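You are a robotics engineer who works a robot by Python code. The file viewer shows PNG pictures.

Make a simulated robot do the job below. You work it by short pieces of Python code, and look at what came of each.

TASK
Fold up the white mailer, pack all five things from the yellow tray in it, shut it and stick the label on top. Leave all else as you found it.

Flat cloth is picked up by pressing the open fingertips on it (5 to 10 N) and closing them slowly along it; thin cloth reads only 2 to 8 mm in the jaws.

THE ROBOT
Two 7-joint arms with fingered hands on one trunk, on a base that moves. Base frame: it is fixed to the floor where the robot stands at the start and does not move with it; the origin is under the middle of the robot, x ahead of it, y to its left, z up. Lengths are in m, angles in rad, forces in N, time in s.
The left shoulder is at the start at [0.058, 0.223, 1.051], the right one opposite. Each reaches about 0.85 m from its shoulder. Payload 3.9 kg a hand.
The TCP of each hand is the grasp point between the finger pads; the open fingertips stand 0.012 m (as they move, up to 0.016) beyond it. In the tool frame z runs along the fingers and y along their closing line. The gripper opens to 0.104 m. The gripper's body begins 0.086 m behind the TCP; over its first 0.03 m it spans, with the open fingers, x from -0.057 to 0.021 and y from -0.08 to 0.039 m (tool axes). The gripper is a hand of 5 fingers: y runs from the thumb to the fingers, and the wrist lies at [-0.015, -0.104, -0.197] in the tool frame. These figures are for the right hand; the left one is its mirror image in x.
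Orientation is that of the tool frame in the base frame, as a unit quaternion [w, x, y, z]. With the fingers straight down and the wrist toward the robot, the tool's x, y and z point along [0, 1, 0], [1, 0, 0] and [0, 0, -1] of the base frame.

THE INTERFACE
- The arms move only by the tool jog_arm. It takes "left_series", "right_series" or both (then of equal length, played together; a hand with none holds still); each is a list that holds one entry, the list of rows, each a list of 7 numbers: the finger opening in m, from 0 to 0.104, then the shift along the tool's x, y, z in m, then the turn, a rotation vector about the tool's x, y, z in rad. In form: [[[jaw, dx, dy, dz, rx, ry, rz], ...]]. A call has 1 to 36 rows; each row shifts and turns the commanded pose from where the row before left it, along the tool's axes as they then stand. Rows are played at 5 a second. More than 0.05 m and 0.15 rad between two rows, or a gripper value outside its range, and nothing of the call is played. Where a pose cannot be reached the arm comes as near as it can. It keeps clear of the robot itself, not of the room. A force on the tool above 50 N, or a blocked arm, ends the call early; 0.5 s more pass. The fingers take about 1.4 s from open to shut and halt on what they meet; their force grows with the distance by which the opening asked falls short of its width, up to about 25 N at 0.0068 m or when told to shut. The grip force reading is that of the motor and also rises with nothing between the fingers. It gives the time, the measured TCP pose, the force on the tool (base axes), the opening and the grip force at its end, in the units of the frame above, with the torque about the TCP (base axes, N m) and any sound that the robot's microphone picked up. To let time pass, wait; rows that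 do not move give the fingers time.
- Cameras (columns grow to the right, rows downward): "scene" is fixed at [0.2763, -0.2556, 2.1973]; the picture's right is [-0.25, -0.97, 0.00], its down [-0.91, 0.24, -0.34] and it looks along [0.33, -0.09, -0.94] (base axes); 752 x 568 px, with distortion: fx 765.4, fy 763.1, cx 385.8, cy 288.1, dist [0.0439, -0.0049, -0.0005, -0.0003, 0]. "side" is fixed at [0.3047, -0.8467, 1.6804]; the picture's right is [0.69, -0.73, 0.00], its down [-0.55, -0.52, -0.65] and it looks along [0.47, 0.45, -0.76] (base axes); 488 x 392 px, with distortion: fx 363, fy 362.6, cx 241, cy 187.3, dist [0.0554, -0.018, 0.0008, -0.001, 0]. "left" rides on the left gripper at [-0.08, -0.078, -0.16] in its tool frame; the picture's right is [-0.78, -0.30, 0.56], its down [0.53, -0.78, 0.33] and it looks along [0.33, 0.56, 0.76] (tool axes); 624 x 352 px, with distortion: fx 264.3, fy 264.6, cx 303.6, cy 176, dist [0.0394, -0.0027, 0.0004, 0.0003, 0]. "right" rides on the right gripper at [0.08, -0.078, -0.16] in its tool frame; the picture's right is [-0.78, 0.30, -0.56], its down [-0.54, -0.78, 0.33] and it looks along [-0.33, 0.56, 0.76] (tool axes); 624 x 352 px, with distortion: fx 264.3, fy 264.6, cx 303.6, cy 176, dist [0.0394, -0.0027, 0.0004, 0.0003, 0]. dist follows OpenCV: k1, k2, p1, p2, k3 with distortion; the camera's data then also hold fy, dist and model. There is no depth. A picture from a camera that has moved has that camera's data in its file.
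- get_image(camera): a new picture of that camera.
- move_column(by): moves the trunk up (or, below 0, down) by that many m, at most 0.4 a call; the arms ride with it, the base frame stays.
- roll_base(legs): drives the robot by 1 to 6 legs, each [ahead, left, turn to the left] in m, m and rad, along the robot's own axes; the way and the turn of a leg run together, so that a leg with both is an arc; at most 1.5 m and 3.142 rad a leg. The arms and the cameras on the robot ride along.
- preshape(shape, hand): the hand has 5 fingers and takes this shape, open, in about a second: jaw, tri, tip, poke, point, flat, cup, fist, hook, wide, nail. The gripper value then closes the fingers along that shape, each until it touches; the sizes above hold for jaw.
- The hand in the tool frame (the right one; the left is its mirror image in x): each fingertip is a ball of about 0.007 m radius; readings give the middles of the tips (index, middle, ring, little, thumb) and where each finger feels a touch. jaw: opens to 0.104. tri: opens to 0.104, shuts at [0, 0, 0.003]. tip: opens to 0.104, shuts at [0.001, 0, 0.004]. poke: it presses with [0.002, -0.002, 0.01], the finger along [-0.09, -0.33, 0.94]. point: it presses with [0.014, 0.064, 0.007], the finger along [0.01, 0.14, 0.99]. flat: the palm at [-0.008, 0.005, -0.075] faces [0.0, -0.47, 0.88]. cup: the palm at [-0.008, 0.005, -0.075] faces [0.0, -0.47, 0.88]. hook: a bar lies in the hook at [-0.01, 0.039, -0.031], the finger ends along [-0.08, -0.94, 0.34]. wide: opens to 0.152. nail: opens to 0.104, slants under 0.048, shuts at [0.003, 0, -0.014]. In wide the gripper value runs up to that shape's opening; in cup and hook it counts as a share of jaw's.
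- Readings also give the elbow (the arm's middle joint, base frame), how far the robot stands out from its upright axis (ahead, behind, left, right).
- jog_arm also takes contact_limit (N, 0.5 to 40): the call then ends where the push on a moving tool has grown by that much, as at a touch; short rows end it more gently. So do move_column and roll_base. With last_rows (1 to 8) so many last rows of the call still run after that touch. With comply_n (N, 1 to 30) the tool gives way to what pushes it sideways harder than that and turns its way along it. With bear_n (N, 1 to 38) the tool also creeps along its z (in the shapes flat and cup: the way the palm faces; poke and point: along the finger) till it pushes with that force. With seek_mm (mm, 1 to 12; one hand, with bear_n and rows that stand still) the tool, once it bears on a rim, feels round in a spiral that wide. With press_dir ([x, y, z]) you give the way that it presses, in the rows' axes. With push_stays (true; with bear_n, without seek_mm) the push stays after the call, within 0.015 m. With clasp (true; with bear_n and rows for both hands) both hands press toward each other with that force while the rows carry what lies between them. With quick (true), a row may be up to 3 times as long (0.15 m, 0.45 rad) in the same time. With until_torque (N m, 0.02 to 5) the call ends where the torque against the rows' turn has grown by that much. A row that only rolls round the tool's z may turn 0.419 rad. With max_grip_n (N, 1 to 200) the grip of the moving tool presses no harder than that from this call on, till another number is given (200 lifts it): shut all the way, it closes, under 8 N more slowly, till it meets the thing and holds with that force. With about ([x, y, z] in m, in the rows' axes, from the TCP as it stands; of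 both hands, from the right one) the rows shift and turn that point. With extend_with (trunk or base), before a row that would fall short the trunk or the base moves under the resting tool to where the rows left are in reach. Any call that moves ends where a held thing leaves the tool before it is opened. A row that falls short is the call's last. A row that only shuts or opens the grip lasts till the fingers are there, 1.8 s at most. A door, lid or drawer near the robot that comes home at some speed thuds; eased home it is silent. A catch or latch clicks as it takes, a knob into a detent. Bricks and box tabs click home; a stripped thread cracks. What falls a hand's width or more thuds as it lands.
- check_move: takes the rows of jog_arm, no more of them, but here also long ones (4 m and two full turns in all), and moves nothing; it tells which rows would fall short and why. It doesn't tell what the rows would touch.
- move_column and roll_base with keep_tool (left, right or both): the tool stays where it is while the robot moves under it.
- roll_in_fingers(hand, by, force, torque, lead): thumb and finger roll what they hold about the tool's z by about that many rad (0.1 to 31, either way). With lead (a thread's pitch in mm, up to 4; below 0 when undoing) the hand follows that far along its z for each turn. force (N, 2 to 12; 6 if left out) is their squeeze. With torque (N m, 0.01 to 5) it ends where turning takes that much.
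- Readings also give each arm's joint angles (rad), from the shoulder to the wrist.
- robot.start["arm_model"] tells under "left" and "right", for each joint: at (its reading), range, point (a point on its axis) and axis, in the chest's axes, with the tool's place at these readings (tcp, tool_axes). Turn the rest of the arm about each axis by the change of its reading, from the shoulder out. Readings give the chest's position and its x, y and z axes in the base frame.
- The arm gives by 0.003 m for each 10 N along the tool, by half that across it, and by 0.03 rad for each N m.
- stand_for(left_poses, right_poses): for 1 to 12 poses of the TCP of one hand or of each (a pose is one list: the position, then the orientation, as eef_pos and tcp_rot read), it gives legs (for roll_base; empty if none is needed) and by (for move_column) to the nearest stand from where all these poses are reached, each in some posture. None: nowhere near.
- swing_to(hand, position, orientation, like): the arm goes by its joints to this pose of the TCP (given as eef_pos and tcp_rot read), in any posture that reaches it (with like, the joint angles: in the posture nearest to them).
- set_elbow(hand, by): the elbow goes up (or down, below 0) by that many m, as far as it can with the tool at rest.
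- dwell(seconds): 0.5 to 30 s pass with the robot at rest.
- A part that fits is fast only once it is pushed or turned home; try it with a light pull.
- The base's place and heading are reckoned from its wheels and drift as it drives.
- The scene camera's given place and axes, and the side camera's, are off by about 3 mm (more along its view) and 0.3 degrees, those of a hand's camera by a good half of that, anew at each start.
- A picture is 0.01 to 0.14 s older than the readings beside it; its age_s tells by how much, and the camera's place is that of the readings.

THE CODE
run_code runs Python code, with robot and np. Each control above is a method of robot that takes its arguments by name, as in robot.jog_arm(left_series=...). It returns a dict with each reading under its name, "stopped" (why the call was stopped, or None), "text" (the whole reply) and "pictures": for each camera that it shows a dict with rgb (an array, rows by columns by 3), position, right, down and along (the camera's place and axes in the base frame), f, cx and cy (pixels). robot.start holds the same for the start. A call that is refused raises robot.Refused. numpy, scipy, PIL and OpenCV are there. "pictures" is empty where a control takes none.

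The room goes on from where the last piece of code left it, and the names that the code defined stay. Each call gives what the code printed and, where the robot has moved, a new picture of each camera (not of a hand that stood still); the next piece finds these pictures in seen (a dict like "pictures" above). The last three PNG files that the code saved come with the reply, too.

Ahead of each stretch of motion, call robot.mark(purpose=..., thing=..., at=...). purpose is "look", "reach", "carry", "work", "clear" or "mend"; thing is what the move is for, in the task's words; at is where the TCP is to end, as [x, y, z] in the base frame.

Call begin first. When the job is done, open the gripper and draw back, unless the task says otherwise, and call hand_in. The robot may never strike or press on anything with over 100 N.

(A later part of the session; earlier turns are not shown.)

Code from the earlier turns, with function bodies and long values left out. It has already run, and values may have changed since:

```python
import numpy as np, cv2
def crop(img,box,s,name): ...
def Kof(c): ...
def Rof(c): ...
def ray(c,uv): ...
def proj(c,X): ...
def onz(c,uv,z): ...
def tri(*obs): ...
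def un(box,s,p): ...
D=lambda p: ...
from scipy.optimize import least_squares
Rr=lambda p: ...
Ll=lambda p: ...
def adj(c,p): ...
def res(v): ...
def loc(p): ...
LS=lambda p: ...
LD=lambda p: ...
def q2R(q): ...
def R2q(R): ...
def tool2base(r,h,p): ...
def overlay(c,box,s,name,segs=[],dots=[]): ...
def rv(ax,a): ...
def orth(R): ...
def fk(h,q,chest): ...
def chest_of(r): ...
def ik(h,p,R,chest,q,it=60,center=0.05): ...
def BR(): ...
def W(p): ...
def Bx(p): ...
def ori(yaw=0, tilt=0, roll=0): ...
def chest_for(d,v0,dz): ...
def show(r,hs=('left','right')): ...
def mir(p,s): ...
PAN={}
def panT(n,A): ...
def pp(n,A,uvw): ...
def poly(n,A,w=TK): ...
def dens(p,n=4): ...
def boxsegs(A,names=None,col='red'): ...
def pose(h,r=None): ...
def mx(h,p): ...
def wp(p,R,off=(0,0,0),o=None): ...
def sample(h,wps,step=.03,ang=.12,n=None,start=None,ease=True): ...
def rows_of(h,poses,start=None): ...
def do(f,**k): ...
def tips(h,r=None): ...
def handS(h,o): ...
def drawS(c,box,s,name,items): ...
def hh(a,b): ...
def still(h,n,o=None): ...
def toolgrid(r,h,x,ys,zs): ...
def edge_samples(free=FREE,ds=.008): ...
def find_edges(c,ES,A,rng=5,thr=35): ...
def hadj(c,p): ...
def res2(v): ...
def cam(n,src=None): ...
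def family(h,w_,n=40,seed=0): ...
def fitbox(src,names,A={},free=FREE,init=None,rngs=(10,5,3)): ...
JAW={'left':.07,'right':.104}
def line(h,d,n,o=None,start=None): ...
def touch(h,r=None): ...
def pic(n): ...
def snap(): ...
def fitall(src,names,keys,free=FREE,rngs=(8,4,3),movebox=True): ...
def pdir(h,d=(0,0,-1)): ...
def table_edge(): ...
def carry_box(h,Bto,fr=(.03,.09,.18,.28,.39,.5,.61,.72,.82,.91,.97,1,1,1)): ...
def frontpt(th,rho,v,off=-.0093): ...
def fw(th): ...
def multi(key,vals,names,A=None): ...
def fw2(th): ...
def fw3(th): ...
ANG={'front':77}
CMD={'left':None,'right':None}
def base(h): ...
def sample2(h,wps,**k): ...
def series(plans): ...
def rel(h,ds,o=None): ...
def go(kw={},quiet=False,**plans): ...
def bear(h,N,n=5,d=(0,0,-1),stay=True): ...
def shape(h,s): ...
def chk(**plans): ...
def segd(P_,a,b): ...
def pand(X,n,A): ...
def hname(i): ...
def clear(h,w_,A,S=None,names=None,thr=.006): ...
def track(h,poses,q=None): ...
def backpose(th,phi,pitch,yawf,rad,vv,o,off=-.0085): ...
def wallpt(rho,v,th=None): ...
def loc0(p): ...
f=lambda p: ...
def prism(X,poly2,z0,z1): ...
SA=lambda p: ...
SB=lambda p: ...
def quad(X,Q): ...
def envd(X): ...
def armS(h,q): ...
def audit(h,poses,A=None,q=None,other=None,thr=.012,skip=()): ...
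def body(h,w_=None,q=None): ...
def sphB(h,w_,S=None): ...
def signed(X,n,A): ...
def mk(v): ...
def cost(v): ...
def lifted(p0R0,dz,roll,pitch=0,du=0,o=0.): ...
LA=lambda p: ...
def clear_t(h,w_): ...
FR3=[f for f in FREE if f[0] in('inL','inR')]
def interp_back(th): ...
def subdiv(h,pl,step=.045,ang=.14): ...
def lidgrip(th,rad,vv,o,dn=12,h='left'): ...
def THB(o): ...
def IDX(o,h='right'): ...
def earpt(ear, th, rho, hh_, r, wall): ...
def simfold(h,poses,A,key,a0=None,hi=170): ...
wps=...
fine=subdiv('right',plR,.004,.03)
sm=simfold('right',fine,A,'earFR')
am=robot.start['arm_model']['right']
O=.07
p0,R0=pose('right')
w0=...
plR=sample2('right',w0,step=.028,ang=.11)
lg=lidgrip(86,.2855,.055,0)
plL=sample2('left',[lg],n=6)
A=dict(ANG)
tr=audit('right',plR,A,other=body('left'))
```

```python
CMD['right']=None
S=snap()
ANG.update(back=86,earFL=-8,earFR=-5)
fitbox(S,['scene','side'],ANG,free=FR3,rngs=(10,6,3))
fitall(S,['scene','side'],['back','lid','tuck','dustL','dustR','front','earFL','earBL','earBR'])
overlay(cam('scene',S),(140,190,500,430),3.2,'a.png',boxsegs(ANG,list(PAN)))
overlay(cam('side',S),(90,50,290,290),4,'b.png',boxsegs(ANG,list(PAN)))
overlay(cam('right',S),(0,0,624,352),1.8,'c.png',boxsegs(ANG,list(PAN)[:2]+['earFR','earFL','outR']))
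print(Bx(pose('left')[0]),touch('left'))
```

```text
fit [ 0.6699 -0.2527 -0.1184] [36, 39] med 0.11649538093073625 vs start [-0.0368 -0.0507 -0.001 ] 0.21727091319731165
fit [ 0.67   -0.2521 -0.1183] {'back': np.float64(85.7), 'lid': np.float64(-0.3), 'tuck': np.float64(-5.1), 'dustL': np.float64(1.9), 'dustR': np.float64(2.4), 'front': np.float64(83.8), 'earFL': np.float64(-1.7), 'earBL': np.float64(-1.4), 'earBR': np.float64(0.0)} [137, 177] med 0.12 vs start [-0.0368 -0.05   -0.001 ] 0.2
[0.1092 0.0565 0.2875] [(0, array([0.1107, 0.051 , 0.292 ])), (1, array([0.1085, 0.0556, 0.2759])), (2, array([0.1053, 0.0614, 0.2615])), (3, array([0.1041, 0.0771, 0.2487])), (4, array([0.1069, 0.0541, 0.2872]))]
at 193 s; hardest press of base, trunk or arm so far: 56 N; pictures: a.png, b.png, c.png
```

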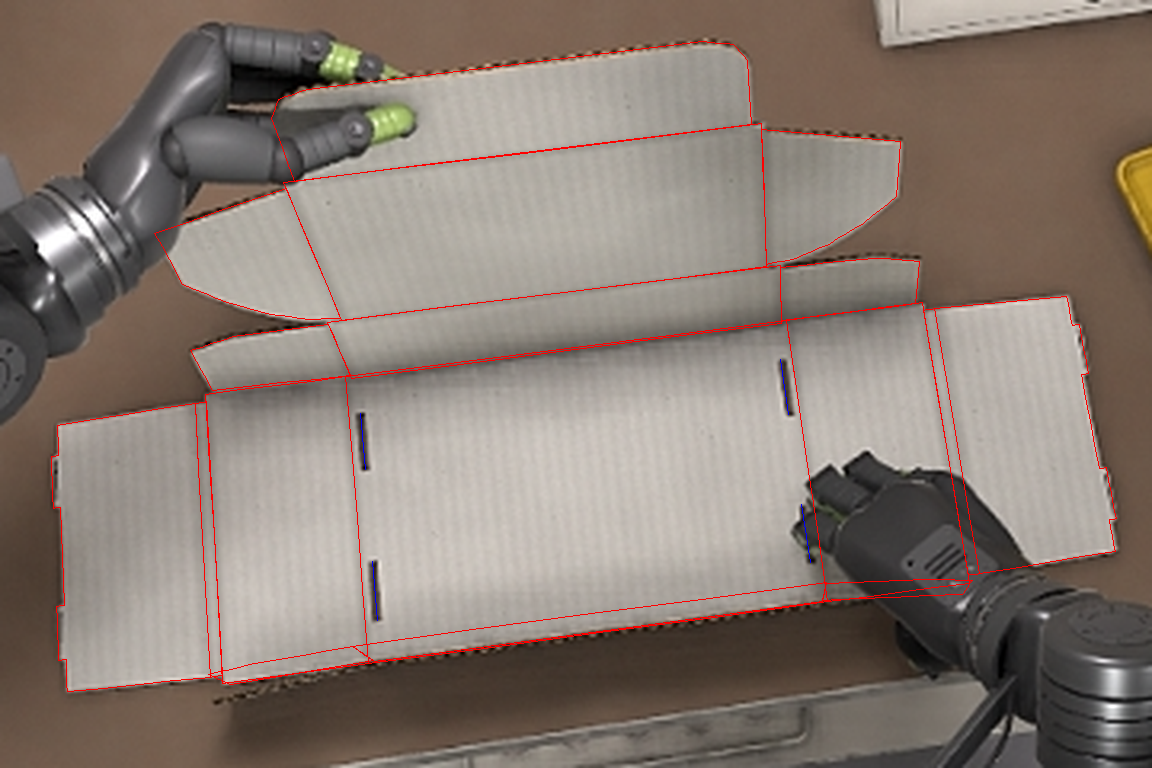

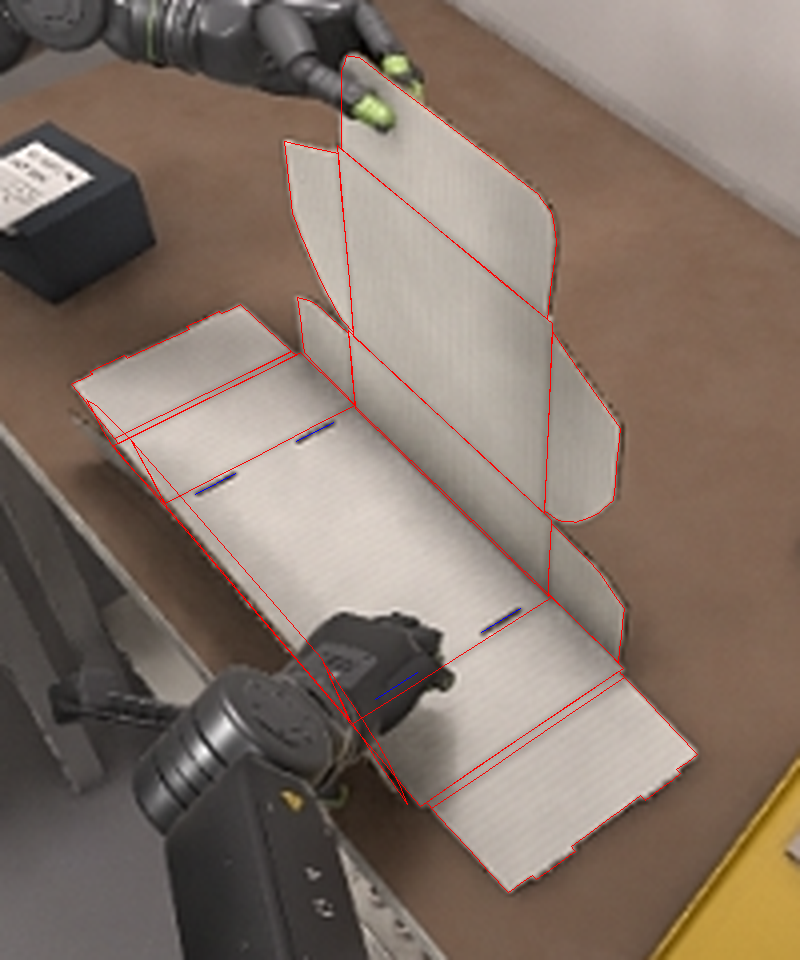

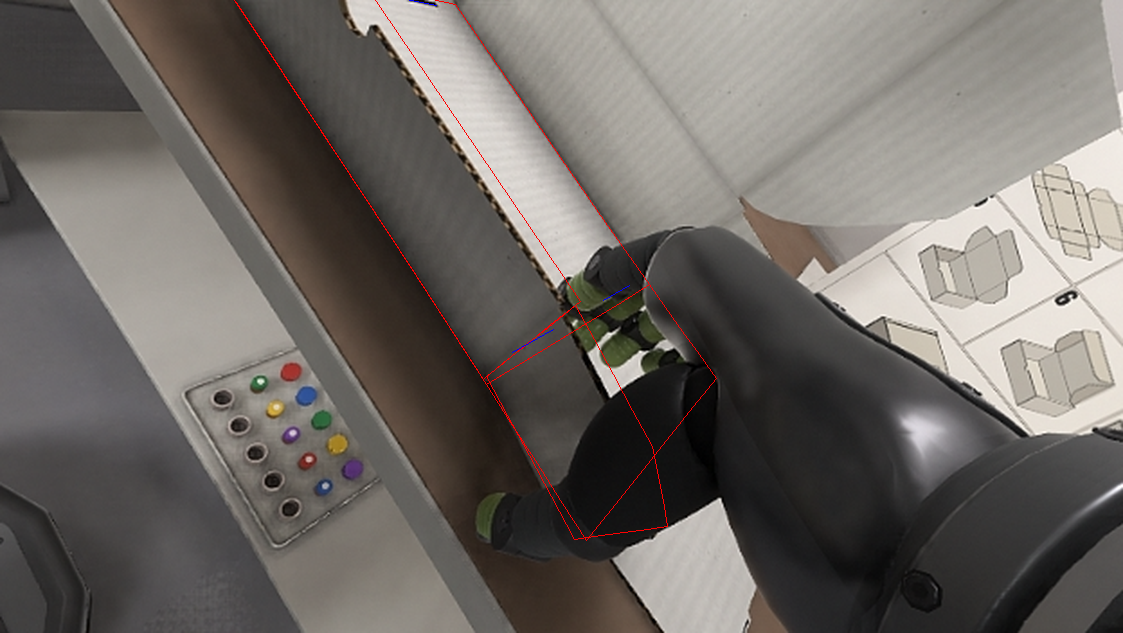

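```python
ANG.update(front=78,earFL=-6,earFR=-4)
wps=[]
for th,yaw,hh_,wall in[(-8,36,.022,81),(15,40,.024,85),(42,48,.026,86),(70,61,.03,83),(100,75,.034,78),(124,86,.036,73),(140,92,.036,69)]:
    wps.append(wp(earpt('earFR',th,.06,hh_,.0078,wall),ori(yaw,14),THB(O),O))
plR=sample2('right',wps,step=.016,ang=.1)
A=dict(ANG);A.update(front=82)
fine=subdiv('right',plR,.004,.03);sm=simfold('right',fine,A,'earFR')
print(len(plR),[(a,w) for a,w,_ in sm[::6]],sm[-1][:2])
tr=audit('right',fine[::3],[s[2] for s in sm[::3]],other=body('left'))
plL=rel('left',[(0,0,-.0009)])
if chk(right=plR,left=plL):
    robot.mark(purpose='work',thing='front right ear of the white mailer',at=plR[-1][0].tolist())
    r=go(right=plR+[plR[-1]]*2,left=plL)
    print(tips('right'),touch('right'))
```

```text
16 [(-4, ''), (-2, 'thumb0'), (19, 'thumb0'), (40, 'thumb0'), (60, 'thumb0'), (79, 'thumb0'), (96, 'thumb0'), (113, 'thumb0'), (131, 'thumb0'), (149, 'thumb0')] (149, 'thumb0')
right ik err 0.000 margin 0.18 elbow z 0.16..0.26 {'table': '9mm row0 thumb0', 'earFR': '0mm row3 thumb0'}
every row is in reach
right miss mm [-1.2  0.2 -0.6] deg 0.2
left miss mm [ 2.1 -1.4  1.4] deg 0.5
t 196.8 stopped: None
left box [0.1107 0.0575 0.2874] F [1.  0.3 2.4] w 0.0001 g 22.0 q [ 1.11  0.71 -0.81  1.66  1.53 -0.67  1.21]
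right box [-0.0558 -0.0421  0.063 ] F [ 0.7 -0.3  0.9] w 0.0729 g 0.0 q [ 1.54  0.78 -1.74  1.81  2.2  -0.71 -0.98]
  | left_mean force: [1.07, -0.43, 2.95]
  | left_touch: [[-0.0063, 0.0009, 0.0033], [0.0111, -0.001, 0.0032], [0.027, -0.0015, -0.0014], [0.0425, -0.003, -0.0126], [0.0003, -0.0026, 0.0032]]
  | right_mean force: [0.11, -0.44, 0.1]
  | right_touch: [-, -, -, -, [0.0033, -0.0373, 0.007]]
  | left joints allow a turn about the tool's z of: [2.094, -2.269]
  | right joints allow a turn about the tool's z of: [0.349, -2.618]
  | hardest press of base, trunk or arm so far: 56 N
  | stops so far: 1
[[-0.0631 -0.0002  0.0686]
 [-0.0466  0.0001  0.0695]
 [-0.0297  0.0004  0.0735]
 [-0.0149 -0.0032  0.0844]
 [-0.0546 -0.0824  0.048 ]] [(4, array([-0.0578, -0.0767,  0.0472]))]
at 197 s; hardest press of base, trunk or arm so far: 56 N; pictures: scene, right, side
```

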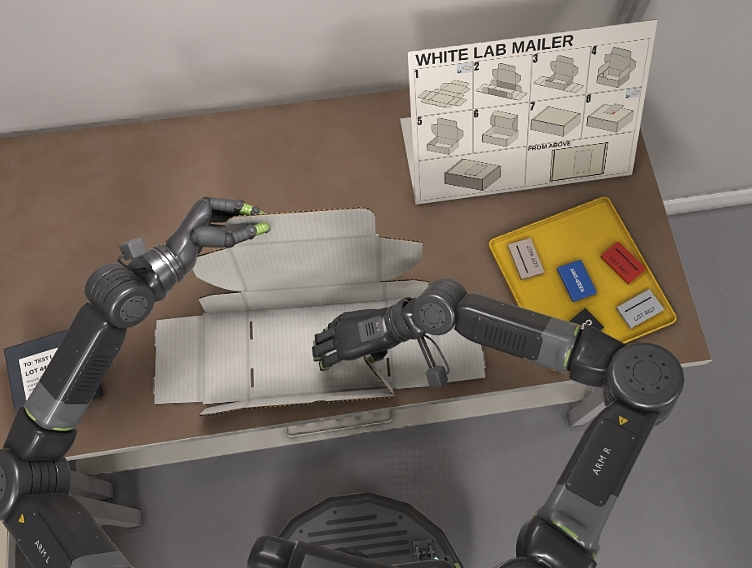

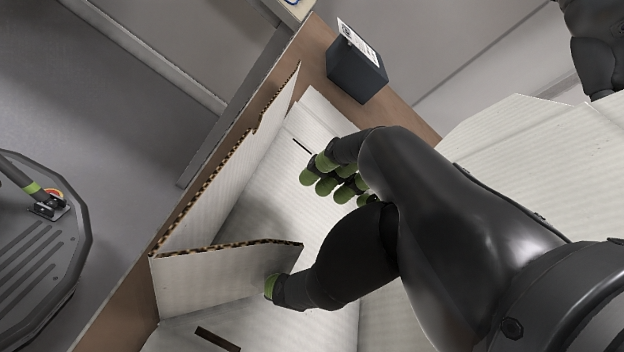

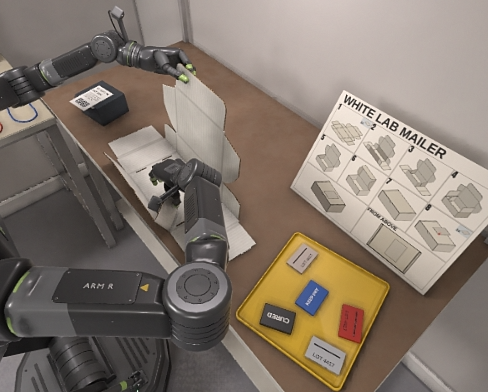

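```python
S=snap()
ANG.update(front=72,earFR=135)
fitbox(S,['scene','side'],ANG,free=FR3,rngs=(10,6,3))
FR4=[('tuck',[0,3,6]),('earBL',[1,2,3]),('inL',[0,5,10]),('dustL',[2,3,4,5]),('earBR',[1,2,3]),('inR',[0,5,10]),('dustR',[2,3,4,5])]
fitall(S,['scene','side'],['back','lid','tuck','dustL','dustR','earBL','earBR'],free=FR4)
overlay(cam('scene',S),(140,190,500,430),3.2,'a.png',boxsegs(ANG,list(PAN)))
overlay(cam('right',S),(0,0,624,352),1.8,'b.png',multi('front',[65,70,75,80],['front']))
overlay(cam('right',S),(100,170,400,352),3.5,'c.png',multi('earFR',[120,130,140,150],['earFR']))
print(Bx(pose('left')[0]),touch('left'))
```

```text
fit [ 0.6604 -0.2444 -0.1736] [15, 29] med 0.09976939770230737 vs start [-0.0473 -0.0435 -0.001 ] -2.945747293425137
fit [ 0.6606 -0.2437 -0.1734] {'back': np.float64(83.9), 'lid': np.float64(-0.1), 'tuck': np.float64(-4.7), 'dustL': np.float64(1.6), 'dustR': np.float64(2.4), 'earBL': np.float64(-1.1), 'earBR': np.float64(0.0)} [80, 126] med 0.14 vs start [-0.0472 -0.0428 -0.001 ] -2.9
[0.1181 0.0569 0.2874] [(0, array([0.1195, 0.0525, 0.2928])), (1, array([0.1163, 0.0559, 0.276 ])), (2, array([0.1145, 0.0636, 0.2614])), (3, array([0.1116, 0.0775, 0.2486])), (4, array([0.1155, 0.0538, 0.2867]))]
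at 197 s; hardest press of base, trunk or arm so far: 56 N; pictures: a.png, b.png, c.png
```

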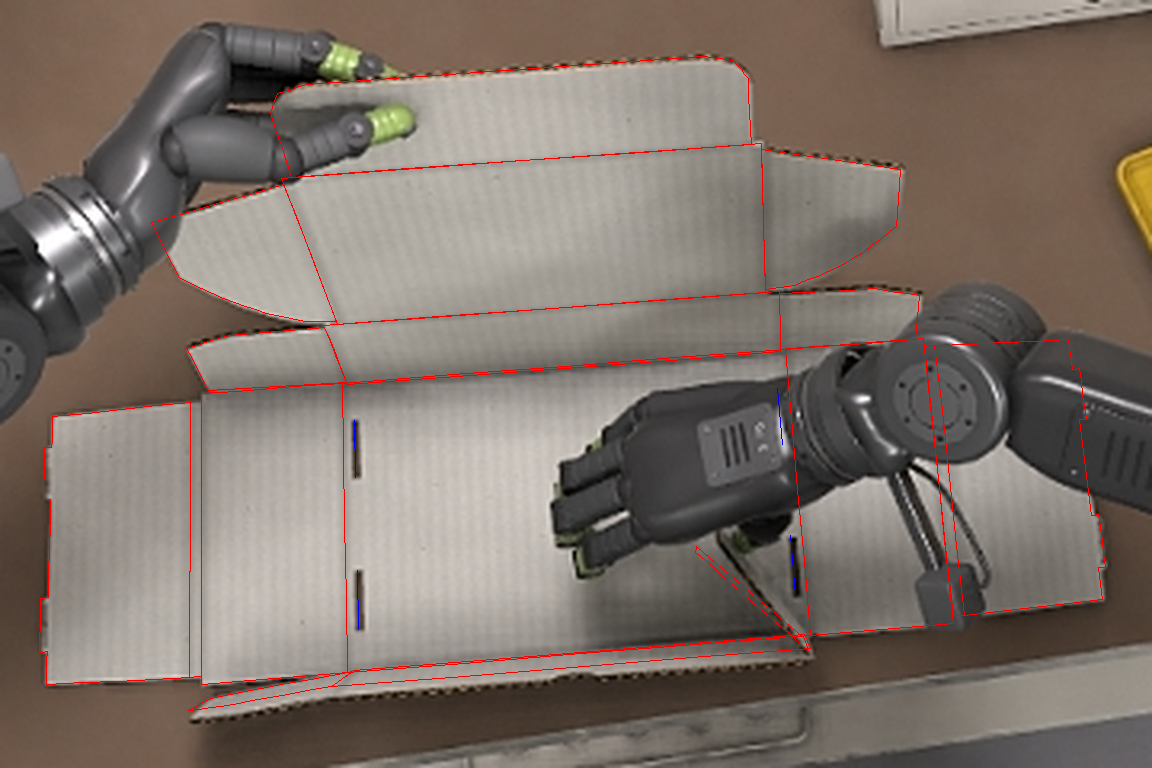

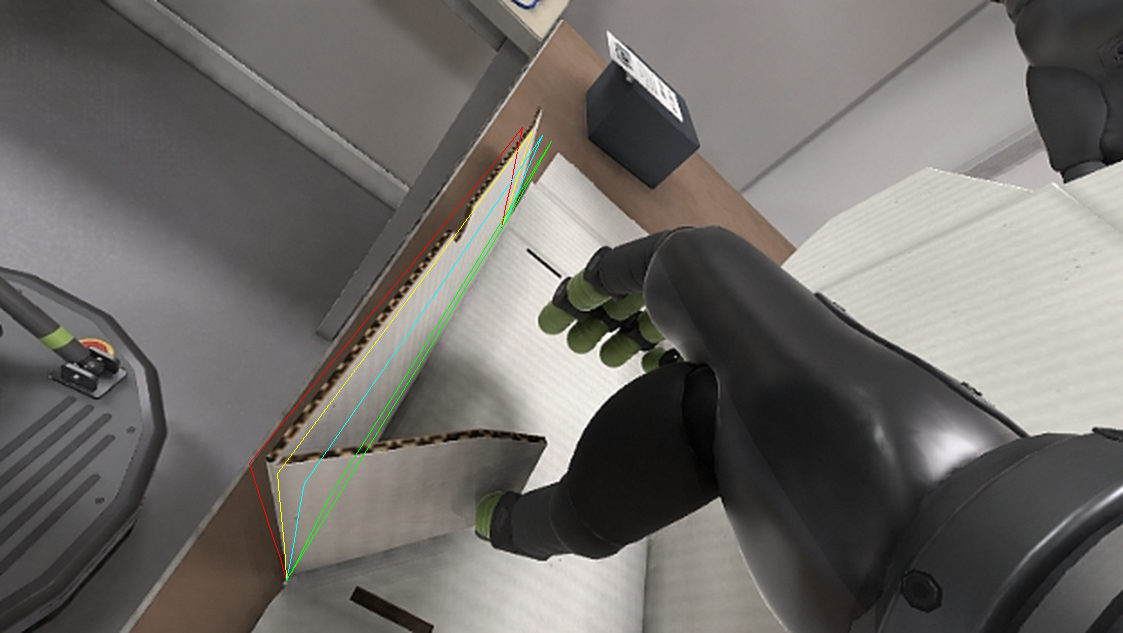

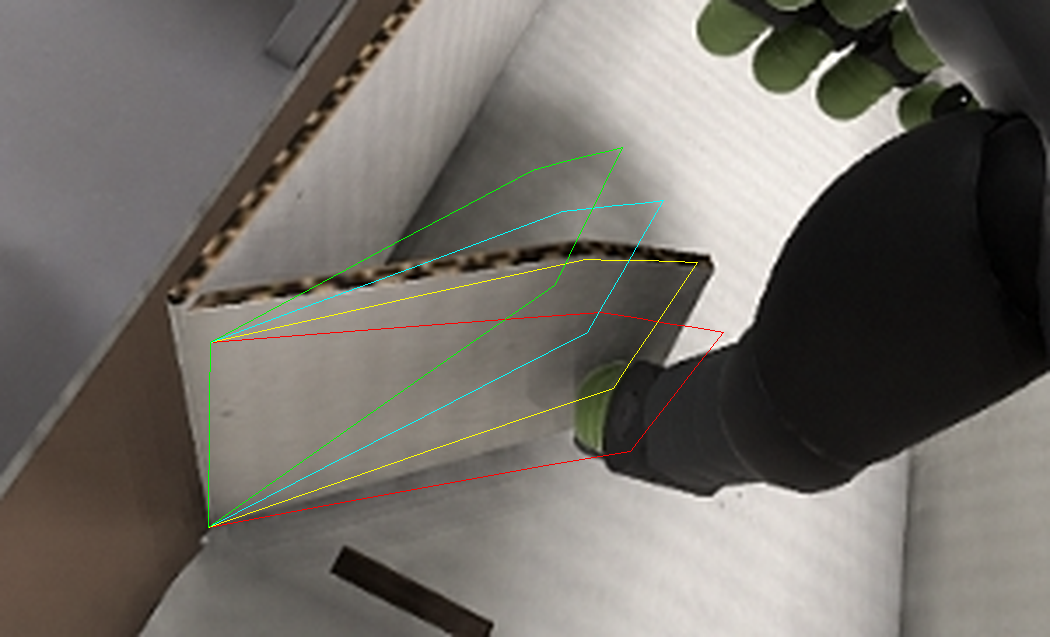

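```python
ANG.update(front=68,earFR=122)
print(tips('right')[4],earpt('earFR',122,.064,.02,.0078,68))
t0=tips('right')[4]
tg=earpt('earFR',139,.061,.026,.0078,66);print(tg)
CMD['right']=None
plR=rel('right',[(0,0,0)]*2)+sample2('right',[wp(tg,ori(96,14),THB(O),O)],n=5)
plL=rel('left',[(-.004,0,-.0004),(-.009,0,-.0008),(-.011,0,-.001)])
if chk(right=plR,left=plL):
    r=go(right=plR+[plR[-1]]*2,left=plL)
    print(tips('right'),touch('right'))
```

```text
[-0.0393 -0.0919  0.048 ] [-0.0356 -0.0965  0.0422]
[-0.0506 -0.0826  0.0444]
every row is in reach
right miss mm [ 1.2  1.5 -0.5] deg 0.2
left miss mm [ 1.7 -1.5  2.7] deg 0.5
t 198.9 stopped: None
left box [0.1065 0.0566 0.2877] F [ 1.3 -0.6  7. ] w 0.0001 g 21.4 q [ 1.1   0.73 -0.8   1.71  1.5  -0.66  1.25]
right box [-0.0536 -0.041   0.056 ] F [0.1 0.2 1.3] w 0.072 g 0.0 q [ 1.53  0.76 -1.76  1.83  2.16 -0.67 -0.95]
  | left_mean force: [1.29, 0.04, 6.64]
  | left_touch: [[-0.0063, 0.001, 0.0031], [0.0104, 0.0003, 0.0038], [0.0273, -0.0021, -0.0002], [0.0433, -0.0021, -0.0117], [-0.0001, -0.0025, 0.0037]]
  | right_mean force: [0.55, -0.29, 0.89]
  | right_touch: [-, -, -, -, [0.0042, -0.0377, 0.007]]
  | left joints allow a turn about the tool's z of: [2.269, -2.269]
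  | right joints allow a turn about the tool's z of: [0.349, -2.618]
  | hardest press of base, trunk or arm so far: 56 N
  | stops so far: 1
[[-0.0636  0.0003  0.0617]
 [-0.0472  0.0018  0.0626]
 [-0.0303  0.0031  0.0666]
 [-0.0154  0.0004  0.0775]
 [-0.0484 -0.0815  0.0423]] [(4, array([-0.0542, -0.0761,  0.04  ]))]
at 199 s; hardest press of base, trunk or arm so far: 56 N; pictures: scene, right, left, side
```

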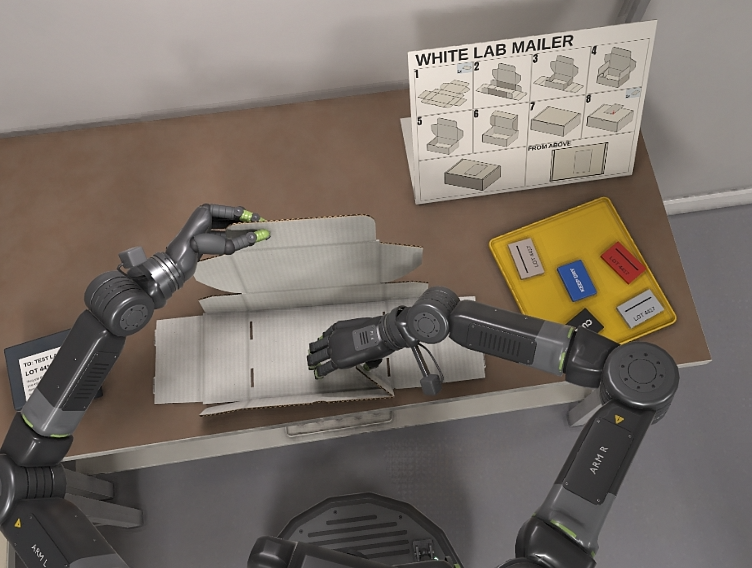

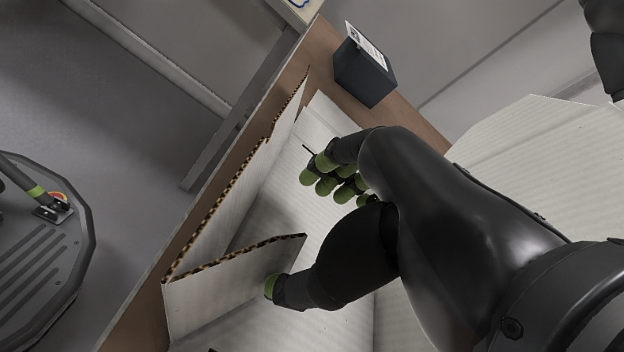

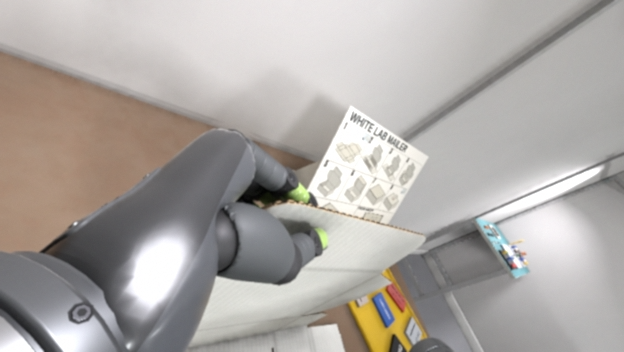

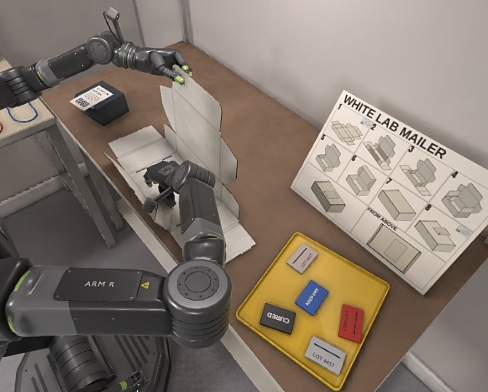

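```python
S=snap()
fitall(S,['scene','side'],['back','lid','tuck','dustL','dustR','earBL','earBR'],free=FR4)
def pixfit(c,pts,keys):
    # pts: list of (panel,(u,v,w),pixel)
    def f(x):
        A=dict(ANG);A.update(zip(keys,x));return np.concatenate([proj(c,W(pp(n,A,[q])))[0]-px for n,q,px in pts])
    s=least_squares(f,[ANG.get(k,0) for k in keys]);print(dict(zip(keys,np.round(s.x,1))),np.round(s.fun,1));return s.x
c=cam('right',S)
x=pixfit(c,[('front',(-.1595,-.1225,.0015),(163,281)),('earFR',(-.1413,-.1995,.0015),(306,234))],['front','earFR'])
ANG.update(front=x[0],earFR=x[1])
overlay(c,(100,170,400,352),3.5,'c.png',boxsegs(ANG,['front','earFR']))
overlay(cam('scene',S),(140,190,500,430),3.2,'a.png',boxsegs(ANG,list(PAN)))
```

```text
fit [ 0.6605 -0.2439 -0.1736] {'back': np.float64(86.4), 'lid': np.float64(-0.4), 'tuck': np.float64(-4.7), 'dustL': np.float64(2.1), 'dustR': np.float64(2.4), 'earBL': np.float64(-1.3), 'earBR': np.float64(0.0)} [76, 120] med 0.13 vs start [-0.0472 -0.043  -0.001 ] -2.9
{'front': np.float64(67.6), 'earFR': np.float64(140.4)} [-2.1  6.3 -4.1  2.9]
at 199 s; hardest press of base, trunk or arm so far: 56 N; pictures: c.png, a.png
```

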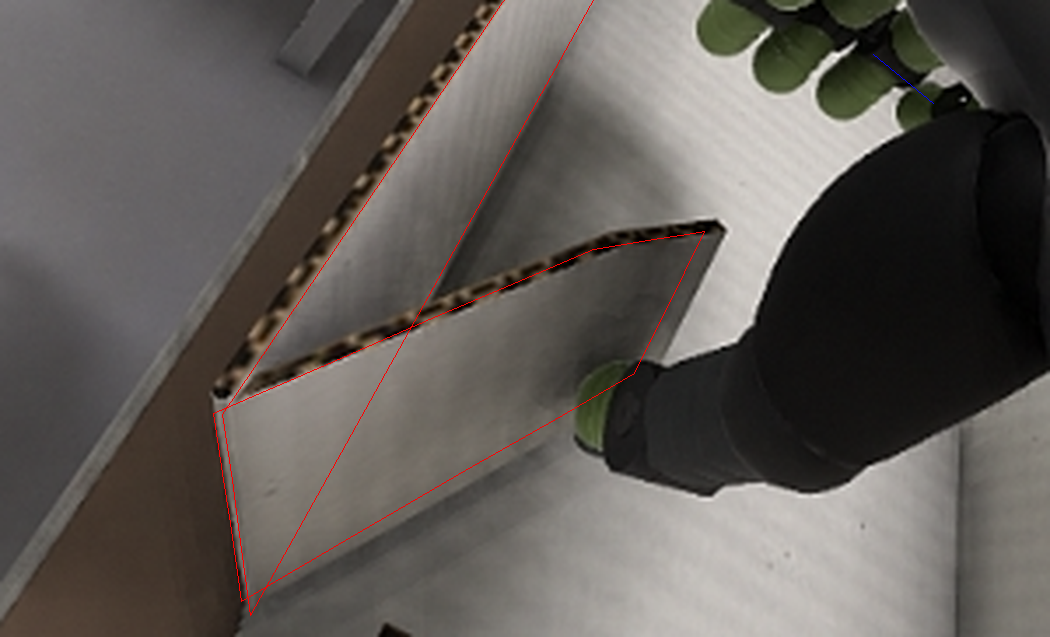

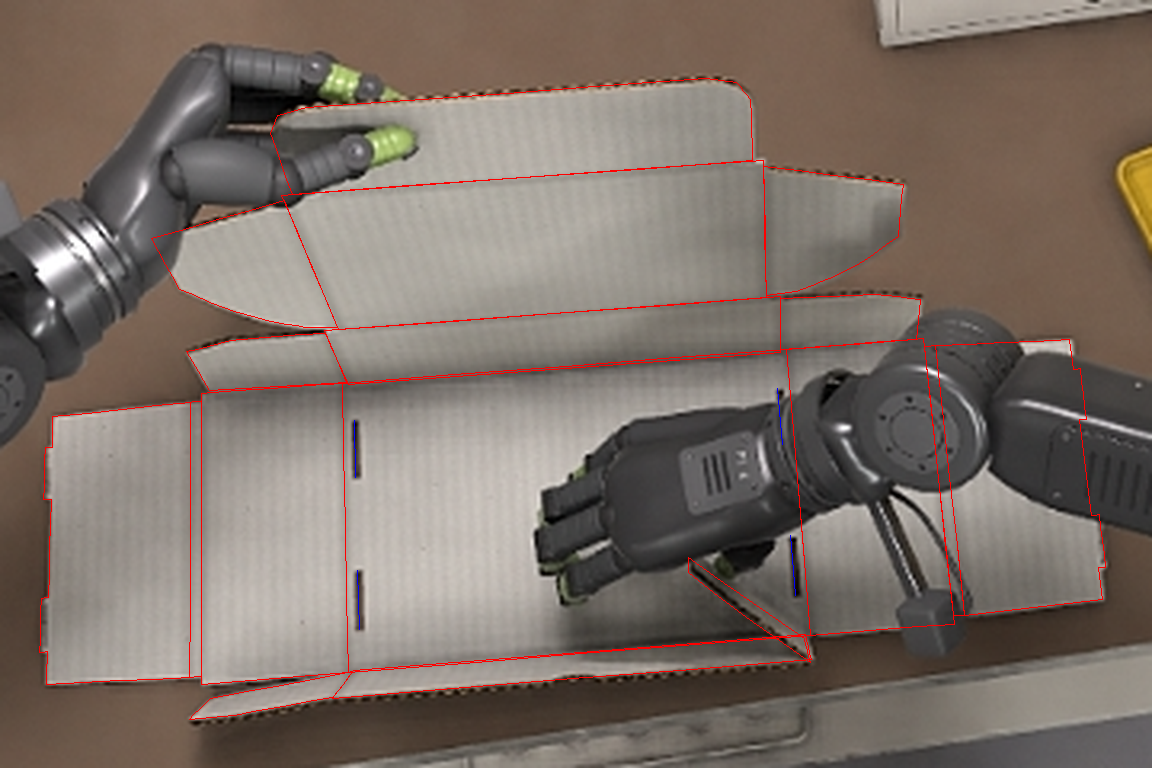

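```python
O=.07
w1=[wp(earpt('earFR',118,.062,.03,.0078,73),ori(90,15),THB(O),O),
    wp([-.012,-.135,.062],ori(84,18),THB(O),O),
    wp([.015,-.13,.098],ori(72,16),IDX(O),O),
    wp([.05,-.205,.085],ori(56,14),IDX(O),O),
    wp([.088,-.222,.05],ori(48,14),IDX(O),O),
    wp([.104,-.205,.036],ori(46,14),IDX(O),O),
    wp([.101,-.187,.034],ori(45,14),IDX(O),O)]
w2=[]
for th,yaw in[(8,44),(35,42),(62,40),(90,37),(115,32),(135,27),(148,24)]:
    w2.append(wp(earpt('earBR',th,.062,.032,.007,86),ori(yaw,14),IDX(O),O))
pl1=sample2('right',w1,step=.028,ang=.11)
A=dict(ANG);A.update(front=78,earFR=75)
fine=subdiv('right',pl1,.006,.04)
tr=audit('right',fine[8:],A,other=body('left'))
pl2=sample('right',w2,start=pl1[-1],step=.016,ang=.1)
fine=sample('right',w2,start=pl1[-1],n=60,ease=False);sm=simfold('right',fine,A,'earBR')
print(len(pl1),len(pl2),[(a,w) for a,w,_ in sm[::6]],sm[-1][:2])
tr=audit('right',fine[::2],[s[2] for s in sm[::2]],q=tr[-1][0],other=body('left'))
for w_,s in zip(fine[::6],sm[::6]): print(s[0],clear('right',w_,s[2],thr=.01))
```

```text
right ik err 0.000 margin 0.66 elbow z 0.15..0.25 {'earFR': '-2mm row5 thumb1', 'dustR': '9mm row26 l3', 'earBR': '-1mm row53 i2', 'inR': '3mm row53 thumb0', 'table': '6mm row53 thumb0'}
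15 14 [(np.float64(3.0), 'i2'), (np.float64(19.0), 'i2'), (np.float64(34.0), 'i2'), (np.float64(48.0), 'i2'), (np.float64(63.0), 'i2'), (np.float64(77.0), 'i2'), (np.float64(92.0), 'i2'), (np.float64(106.0), 'i0'), (np.float64(121.0), 'i0'), (np.float64(137.0), 'i0')] (np.float64(150.0), 'i0')
right ik err 0.000 margin 0.31 elbow z 0.11..0.16 {'table': '5mm row2 thumb0', 'earBR': '0mm row10 i2', 'inR': '2mm row2 thumb0', 'stripR': '6mm row14 thumb0', 'outR': '6mm row27 thumb0', 'earFR': '-15mm row27 thumb4', 'base': '5mm row29 thumb0'}
3.0 ['earBR:i2 0', 'inR:thumb0 2', 'table:thumb0 5']
19.0 ['earBR:i2 1', 'inR:thumb0 2', 'table:thumb0 5']
34.0 ['earBR:i2 0', 'inR:thumb0 3', 'table:thumb0 6']
48.0 ['earBR:i2 0', 'inR:thumb0 5', 'table:thumb0 8']
63.0 ['earBR:i2 0', 'stripR:thumb0 8', 'inR:thumb0 5', 'table:thumb0 8']
77.0 ['earBR:i2 0', 'outR:thumb0 6', 'stripR:thumb0 6', 'inR:thumb0 7', 'table:thumb0 9']
92.0 ['earBR:i2 1', 'outR:thumb0 6', 'table:thumb0 9']
106.0 ['earBR:i0 0', 'outR:thumb0 6', 'table:thumb0 9']
121.0 ['earFR:thumb4 -1', 'earBR:i0 0', 'outR:thumb0 6', 'table:thumb0 9']
137.0 ['base:thumb0 6', 'earFR:thumb4 -15', 'earBR:i0 1', 'outR:thumb0 6', 'table:thumb0 9']
at 199 s; hardest press of base, trunk or arm so far: 56 N; pictures: none, as the robot has not moved
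```

```python
w1=[wp(earpt('earFR',118,.062,.03,.0078,73),ori(90,15),THB(O),O),
    wp([-.008,-.132,.066],ori(84,18),THB(O),O),
    wp([.025,-.125,.108],ori(72,14),IDX(O),O),
    wp([.055,-.205,.095],ori(56,11),IDX(O),O),
    wp([.09,-.224,.06],ori(49,10),IDX(O),O),
    wp([.107,-.207,.046],ori(47,10),IDX(O),O),
    wp([.105,-.189,.043],ori(46,10),IDX(O),O)]
w2=[]
for th,yaw,hh_,o in[(8,45,.04,O),(35,43,.04,O),(62,41,.041,O),(90,39,.042,.065),(115,36,.044,.06),(133,32,.046,.056),(146,29,.046,.054)]:
    w2.append(wp(earpt('earBR',th,.063,hh_,.007,86),ori(yaw,10),IDX(o),o))
pl1=sample2('right',w1,step=.028,ang=.11)
fine=subdiv('right',pl1,.006,.04)
tr=audit('right',fine[14:],A,other=body('left'))
pl2=sample('right',w2,start=pl1[-1],step=.016,ang=.1)
fine=sample('right',w2,start=pl1[-1],n=60,ease=False);sm=simfold('right',fine,A,'earBR');sf=simfold('right',fine,A,'earFR')
print(len(pl1),len(pl2),[(int(a),w) for a,w,_ in sm[::6]],sm[-1][:2],[(int(a),w) for a,w,_ in sf[::6]],sf[-1][:2])
tr=audit('right',fine[::2],[s[2] for s in sm[::2]],q=tr[-1][0],other=body('left'))
```

```text
right ik err 0.000 margin 0.69 elbow z 0.16..0.26 {'earFR': '4mm row0 thumb1', 'dustR': '-1mm row22 l3', 'earBR': '6mm row48 i2'}
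15 15 [(0, ''), (15, 'i2'), (31, 'i2'), (46, 'i2'), (61, 'i2'), (75, 'i1'), (91, 'i1'), (106, 'i1'), (121, 'i1'), (136, 'i1')] (np.float64(148.0), 'i1') [(75, ''), (75, ''), (75, ''), (75, ''), (75, ''), (75, ''), (75, ''), (75, ''), (78, 'thumb0'), (95, 'thumb0')] (105, 'thumb0')
right ik err 0.000 margin 0.36 elbow z 0.15..0.18 {'earBR': '0mm row1 i2', 'earFR': '-11mm row26 thumb2', 'lid': '11mm row29 l3', 'dustR': '10mm row29 l3'}
at 199 s; hardest press of base, trunk or arm so far: 56 N; pictures: none, as the robot has not moved
```

```python
w1[2]=wp([.012,-.125,.11],ori(74,14),IDX(O),O)
w1[3]=wp([.04,-.205,.098],ori(58,11),IDX(O),O)
w1[4]=wp([.086,-.228,.062],ori(49,10),IDX(O),O)
pl1=sample2('right',w1,step=.028,ang=.11)
fine=subdiv('right',pl1,.006,.04)
tr=audit('right',fine[14:],A,other=body('left'))
if chk(right=pl1):
    robot.mark(purpose='reach',thing='back right ear of the white mailer',at=pl1[-1][0].tolist())
    r=go(right=pl1)
    print(tips('right'),touch('right'))
```

```text
right ik err 0.000 margin 0.66 elbow z 0.16..0.26 {'earFR': '3mm row2 thumb0', 'dustR': '11mm row23 l2', 'earBR': '6mm row52 i2'}
every row is in reach
right miss mm [-2.3 -0.   2.7] deg 0.5
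t 202.6 stopped: None
left box [0.1067 0.0568 0.2876] F [0.8 1.1 5.9] w 0.0001 g 22.4 q [ 1.1   0.74 -0.8   1.71  1.5  -0.66  1.25]
right box [ 0.0779 -0.2233  0.0414] F [ 0.2 -0.2  0.6] w 0.0723 g 0.0 q [ 1.69  1.03 -1.98  1.74  1.68 -0.42 -0.16]
  | left_touch: [[-0.0064, 0.0017, 0.0029], [0.0107, -0.0004, 0.0034], [0.0269, -0.0026, -0.0001], [0.0432, -0.0027, -0.0137], [0.0005, -0.0025, 0.0035]]
  | right joints allow a turn about the tool's z of: [0.0, 0.0]
  | hardest press of base, trunk or arm so far: 56 N
  | stops so far: 1
[[ 0.103  -0.1887  0.044 ]
 [ 0.1149 -0.2002  0.0451]
 [ 0.127  -0.212   0.0492]
 [ 0.1351 -0.2245  0.0605]
 [ 0.0499 -0.2542  0.0307]] None
at 203 s; hardest press of base, trunk or arm so far: 56 N; pictures: scene, right, side
```

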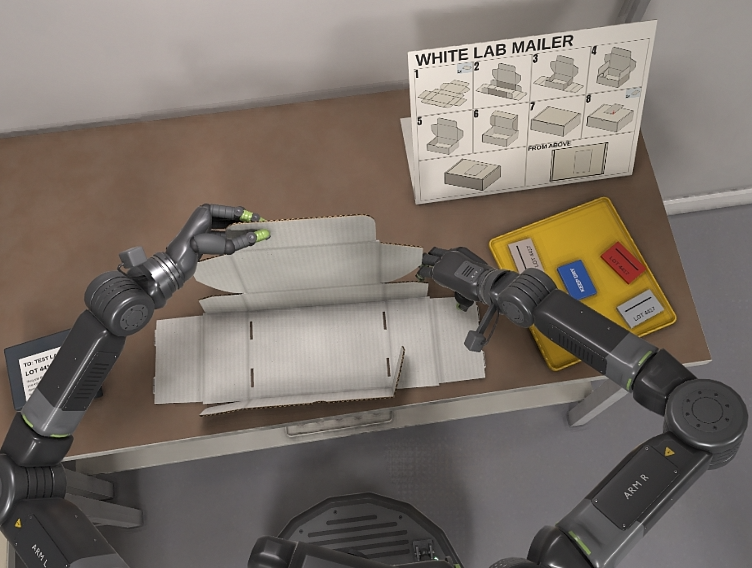

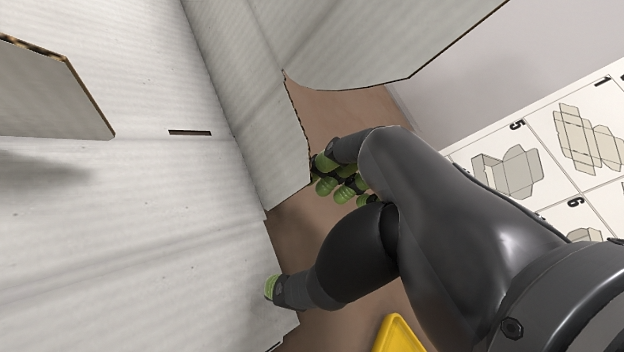

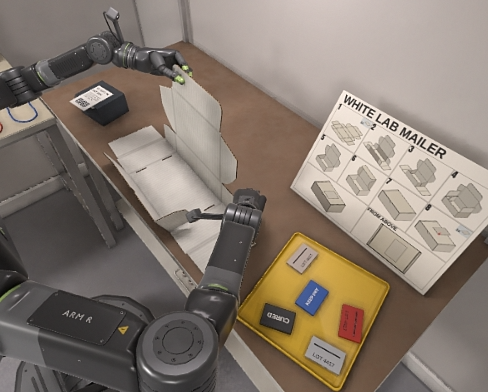

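```python
S=snap()
ANG.update(earFR=75,front=70)
fitall(S,['scene','side'],['back','lid','tuck','dustL','dustR','earBL','earBR'],free=FR4)
c=cam('right',S)
x=pixfit(c,[('earFR',(-.1413,-.1995,.0015),(67,57)),('earFR',(-.0865,-.1995,.0015),(115,135))],['front','earFR'])
ANG.update(front=x[0],earFR=x[1])
overlay(c,(0,0,624,352),1.8,'c.png',boxsegs(ANG,['front','earFR','earBR','outR','dustR']))
overlay(cam('scene',S),(140,190,500,430),3.2,'a.png',boxsegs(ANG,list(PAN)))
pl2=sample2('right',w2,step=.016,ang=.1)
chk(right=pl2)
```

```text
fit [ 0.6603 -0.2427 -0.1752] {'back': np.float64(86.4), 'lid': np.float64(-0.2), 'tuck': np.float64(-6.0), 'dustL': np.float64(1.4), 'dustR': np.float64(0.8), 'earBL': np.float64(-1.4), 'earBR': np.float64(0.0)} [89, 123] med 0.13 vs start [-0.0476 -0.0419 -0.001 ] -3.0
{'front': np.float64(67.3), 'earFR': np.float64(74.8)} [-0.3  0.7  0.9 -1. ]
every row is in reach
at 203 s; hardest press of base, trunk or arm so far: 56 N; pictures: scene, side, c.png, a.png
```

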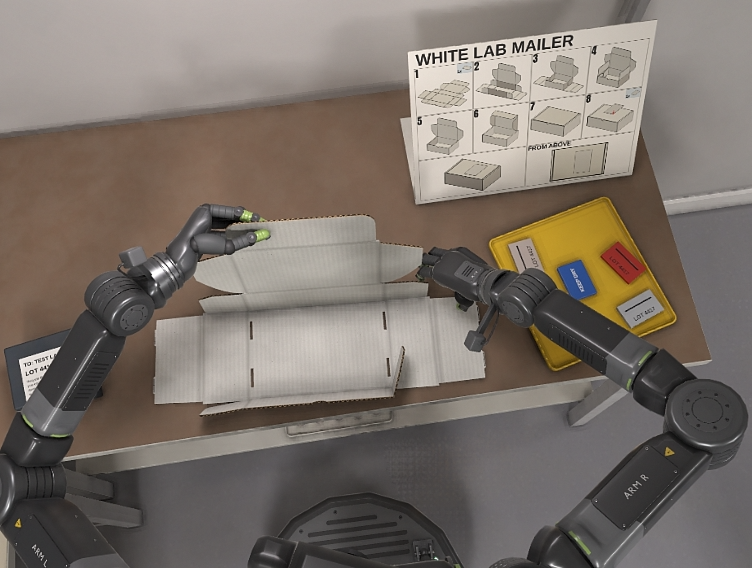

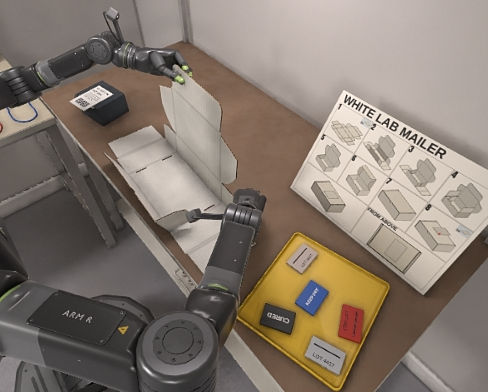

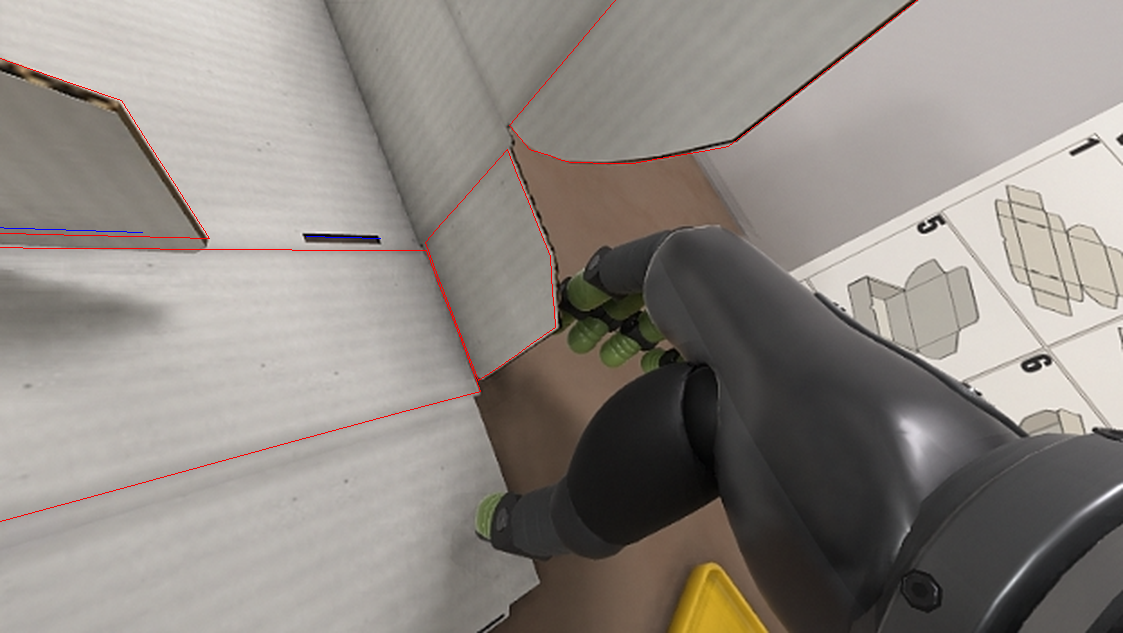

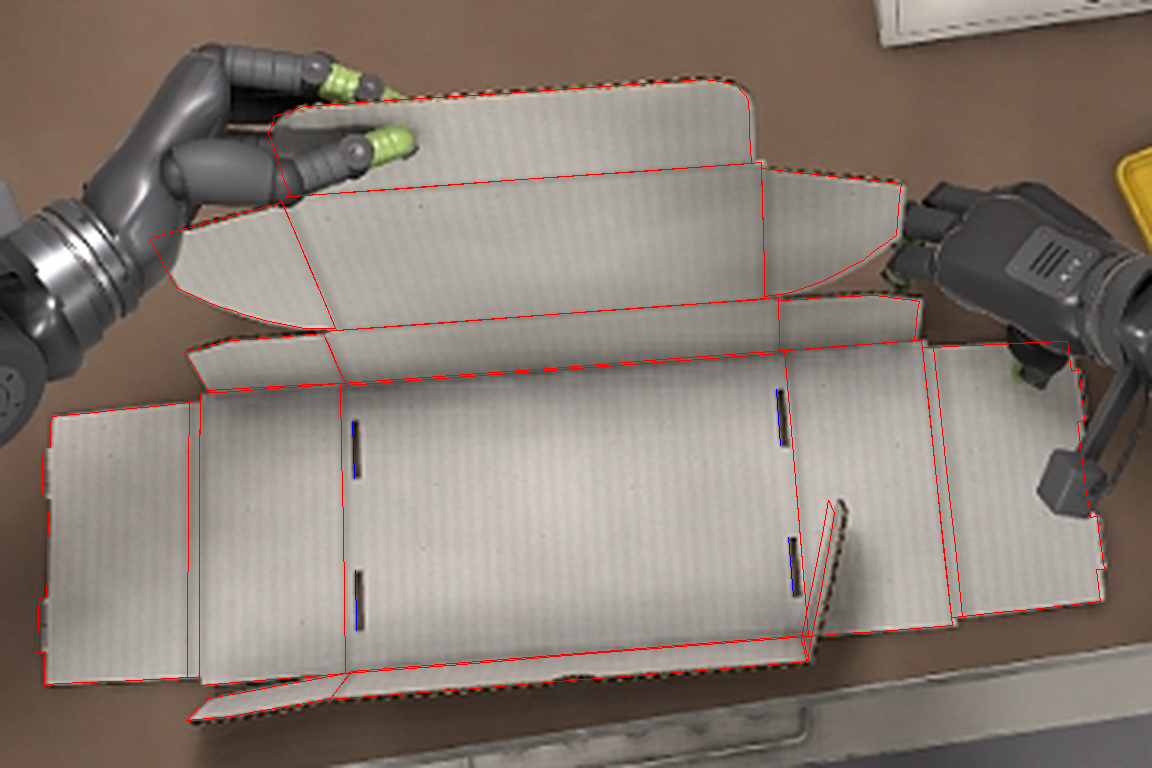

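```python
A=dict(ANG)
fine=sample('right',w2,start=(*base('right'),JAW['right']),n=60,ease=False);sm=simfold('right',fine,A,'earBR');sf=simfold('right',fine,A,'earFR')
print(sm[-1][:2],[(int(a),w) for a,w,_ in sf[::6]],sf[-1][:2])
tr=audit('right',fine[::2],[s[2] for s in sm[::2]],other=body('left'))
robot.mark(purpose='work',thing='back right ear of the white mailer',at=pl2[-1][0].tolist())
r=go(right=pl2+[pl2[-1]]*2)
print(tips('right'),touch('right'))
```

```text
(np.float64(148.0), 'i1') [(74, ''), (74, ''), (74, ''), (74, ''), (74, ''), (74, ''), (74, ''), (74, ''), (77, 'thumb0'), (93, 'thumb0')] (np.float64(103.82370563598917), 'thumb0')
right ik err 0.000 margin 0.36 elbow z 0.16..0.29 {'earBR': '0mm row28 i1', 'earFR': '-11mm row26 thumb3', 'lid': '11mm row29 l3', 'dustR': '10mm row29 l3'}
right miss mm [ 0.9 -2.2 -3.1] deg 0.9
t 206.4 stopped: None
left box [0.1068 0.0607 0.2888] F [2.7 5.8 5.3] w 0.0006 g 22.7 q [ 1.09  0.74 -0.8   1.71  1.5  -0.66  1.24]
right box [ 0.0187 -0.1001  0.0443] F [-1.7 -4.8 -2.4] w 0.0554 g 0.1 q [ 1.5   0.82 -1.78  2.09  0.61 -0.91  1.2 ]
  | left_mean force: [4.85, 8.22, 7.99]
  | left_touch: [[-0.0047, 0.0073, 0.0044], [0.0089, 0.0017, 0.0039], [0.0237, -0.004, -0.0026], -, [-0.0044, 0.0038, 0.0006]]
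  | right_mean force: [-4.27, -7.47, -6.41]
  | right_touch: [[0.0151, 0.0476, -0.0357], -, -, -, [-0.0042, -0.0313, 0.0063]]
  | right joints allow a turn about the tool's z of: [2.094, -0.524]
  | hardest press of base, trunk or arm so far: 56 N
  | stops so far: 1
[[ 0.0472 -0.0781  0.0464]
 [ 0.0547 -0.0934  0.0461]
 [ 0.0617 -0.1069  0.0497]
 [ 0.0676 -0.121   0.0625]
 [-0.0122 -0.1165  0.0353]] [(0, array([ 0.0477, -0.0677,  0.0877])), (4, array([-0.0055, -0.1178,  0.0327]))]
at 206 s; hardest press of base, trunk or arm so far: 56 N; pictures: scene, right, left, side
```

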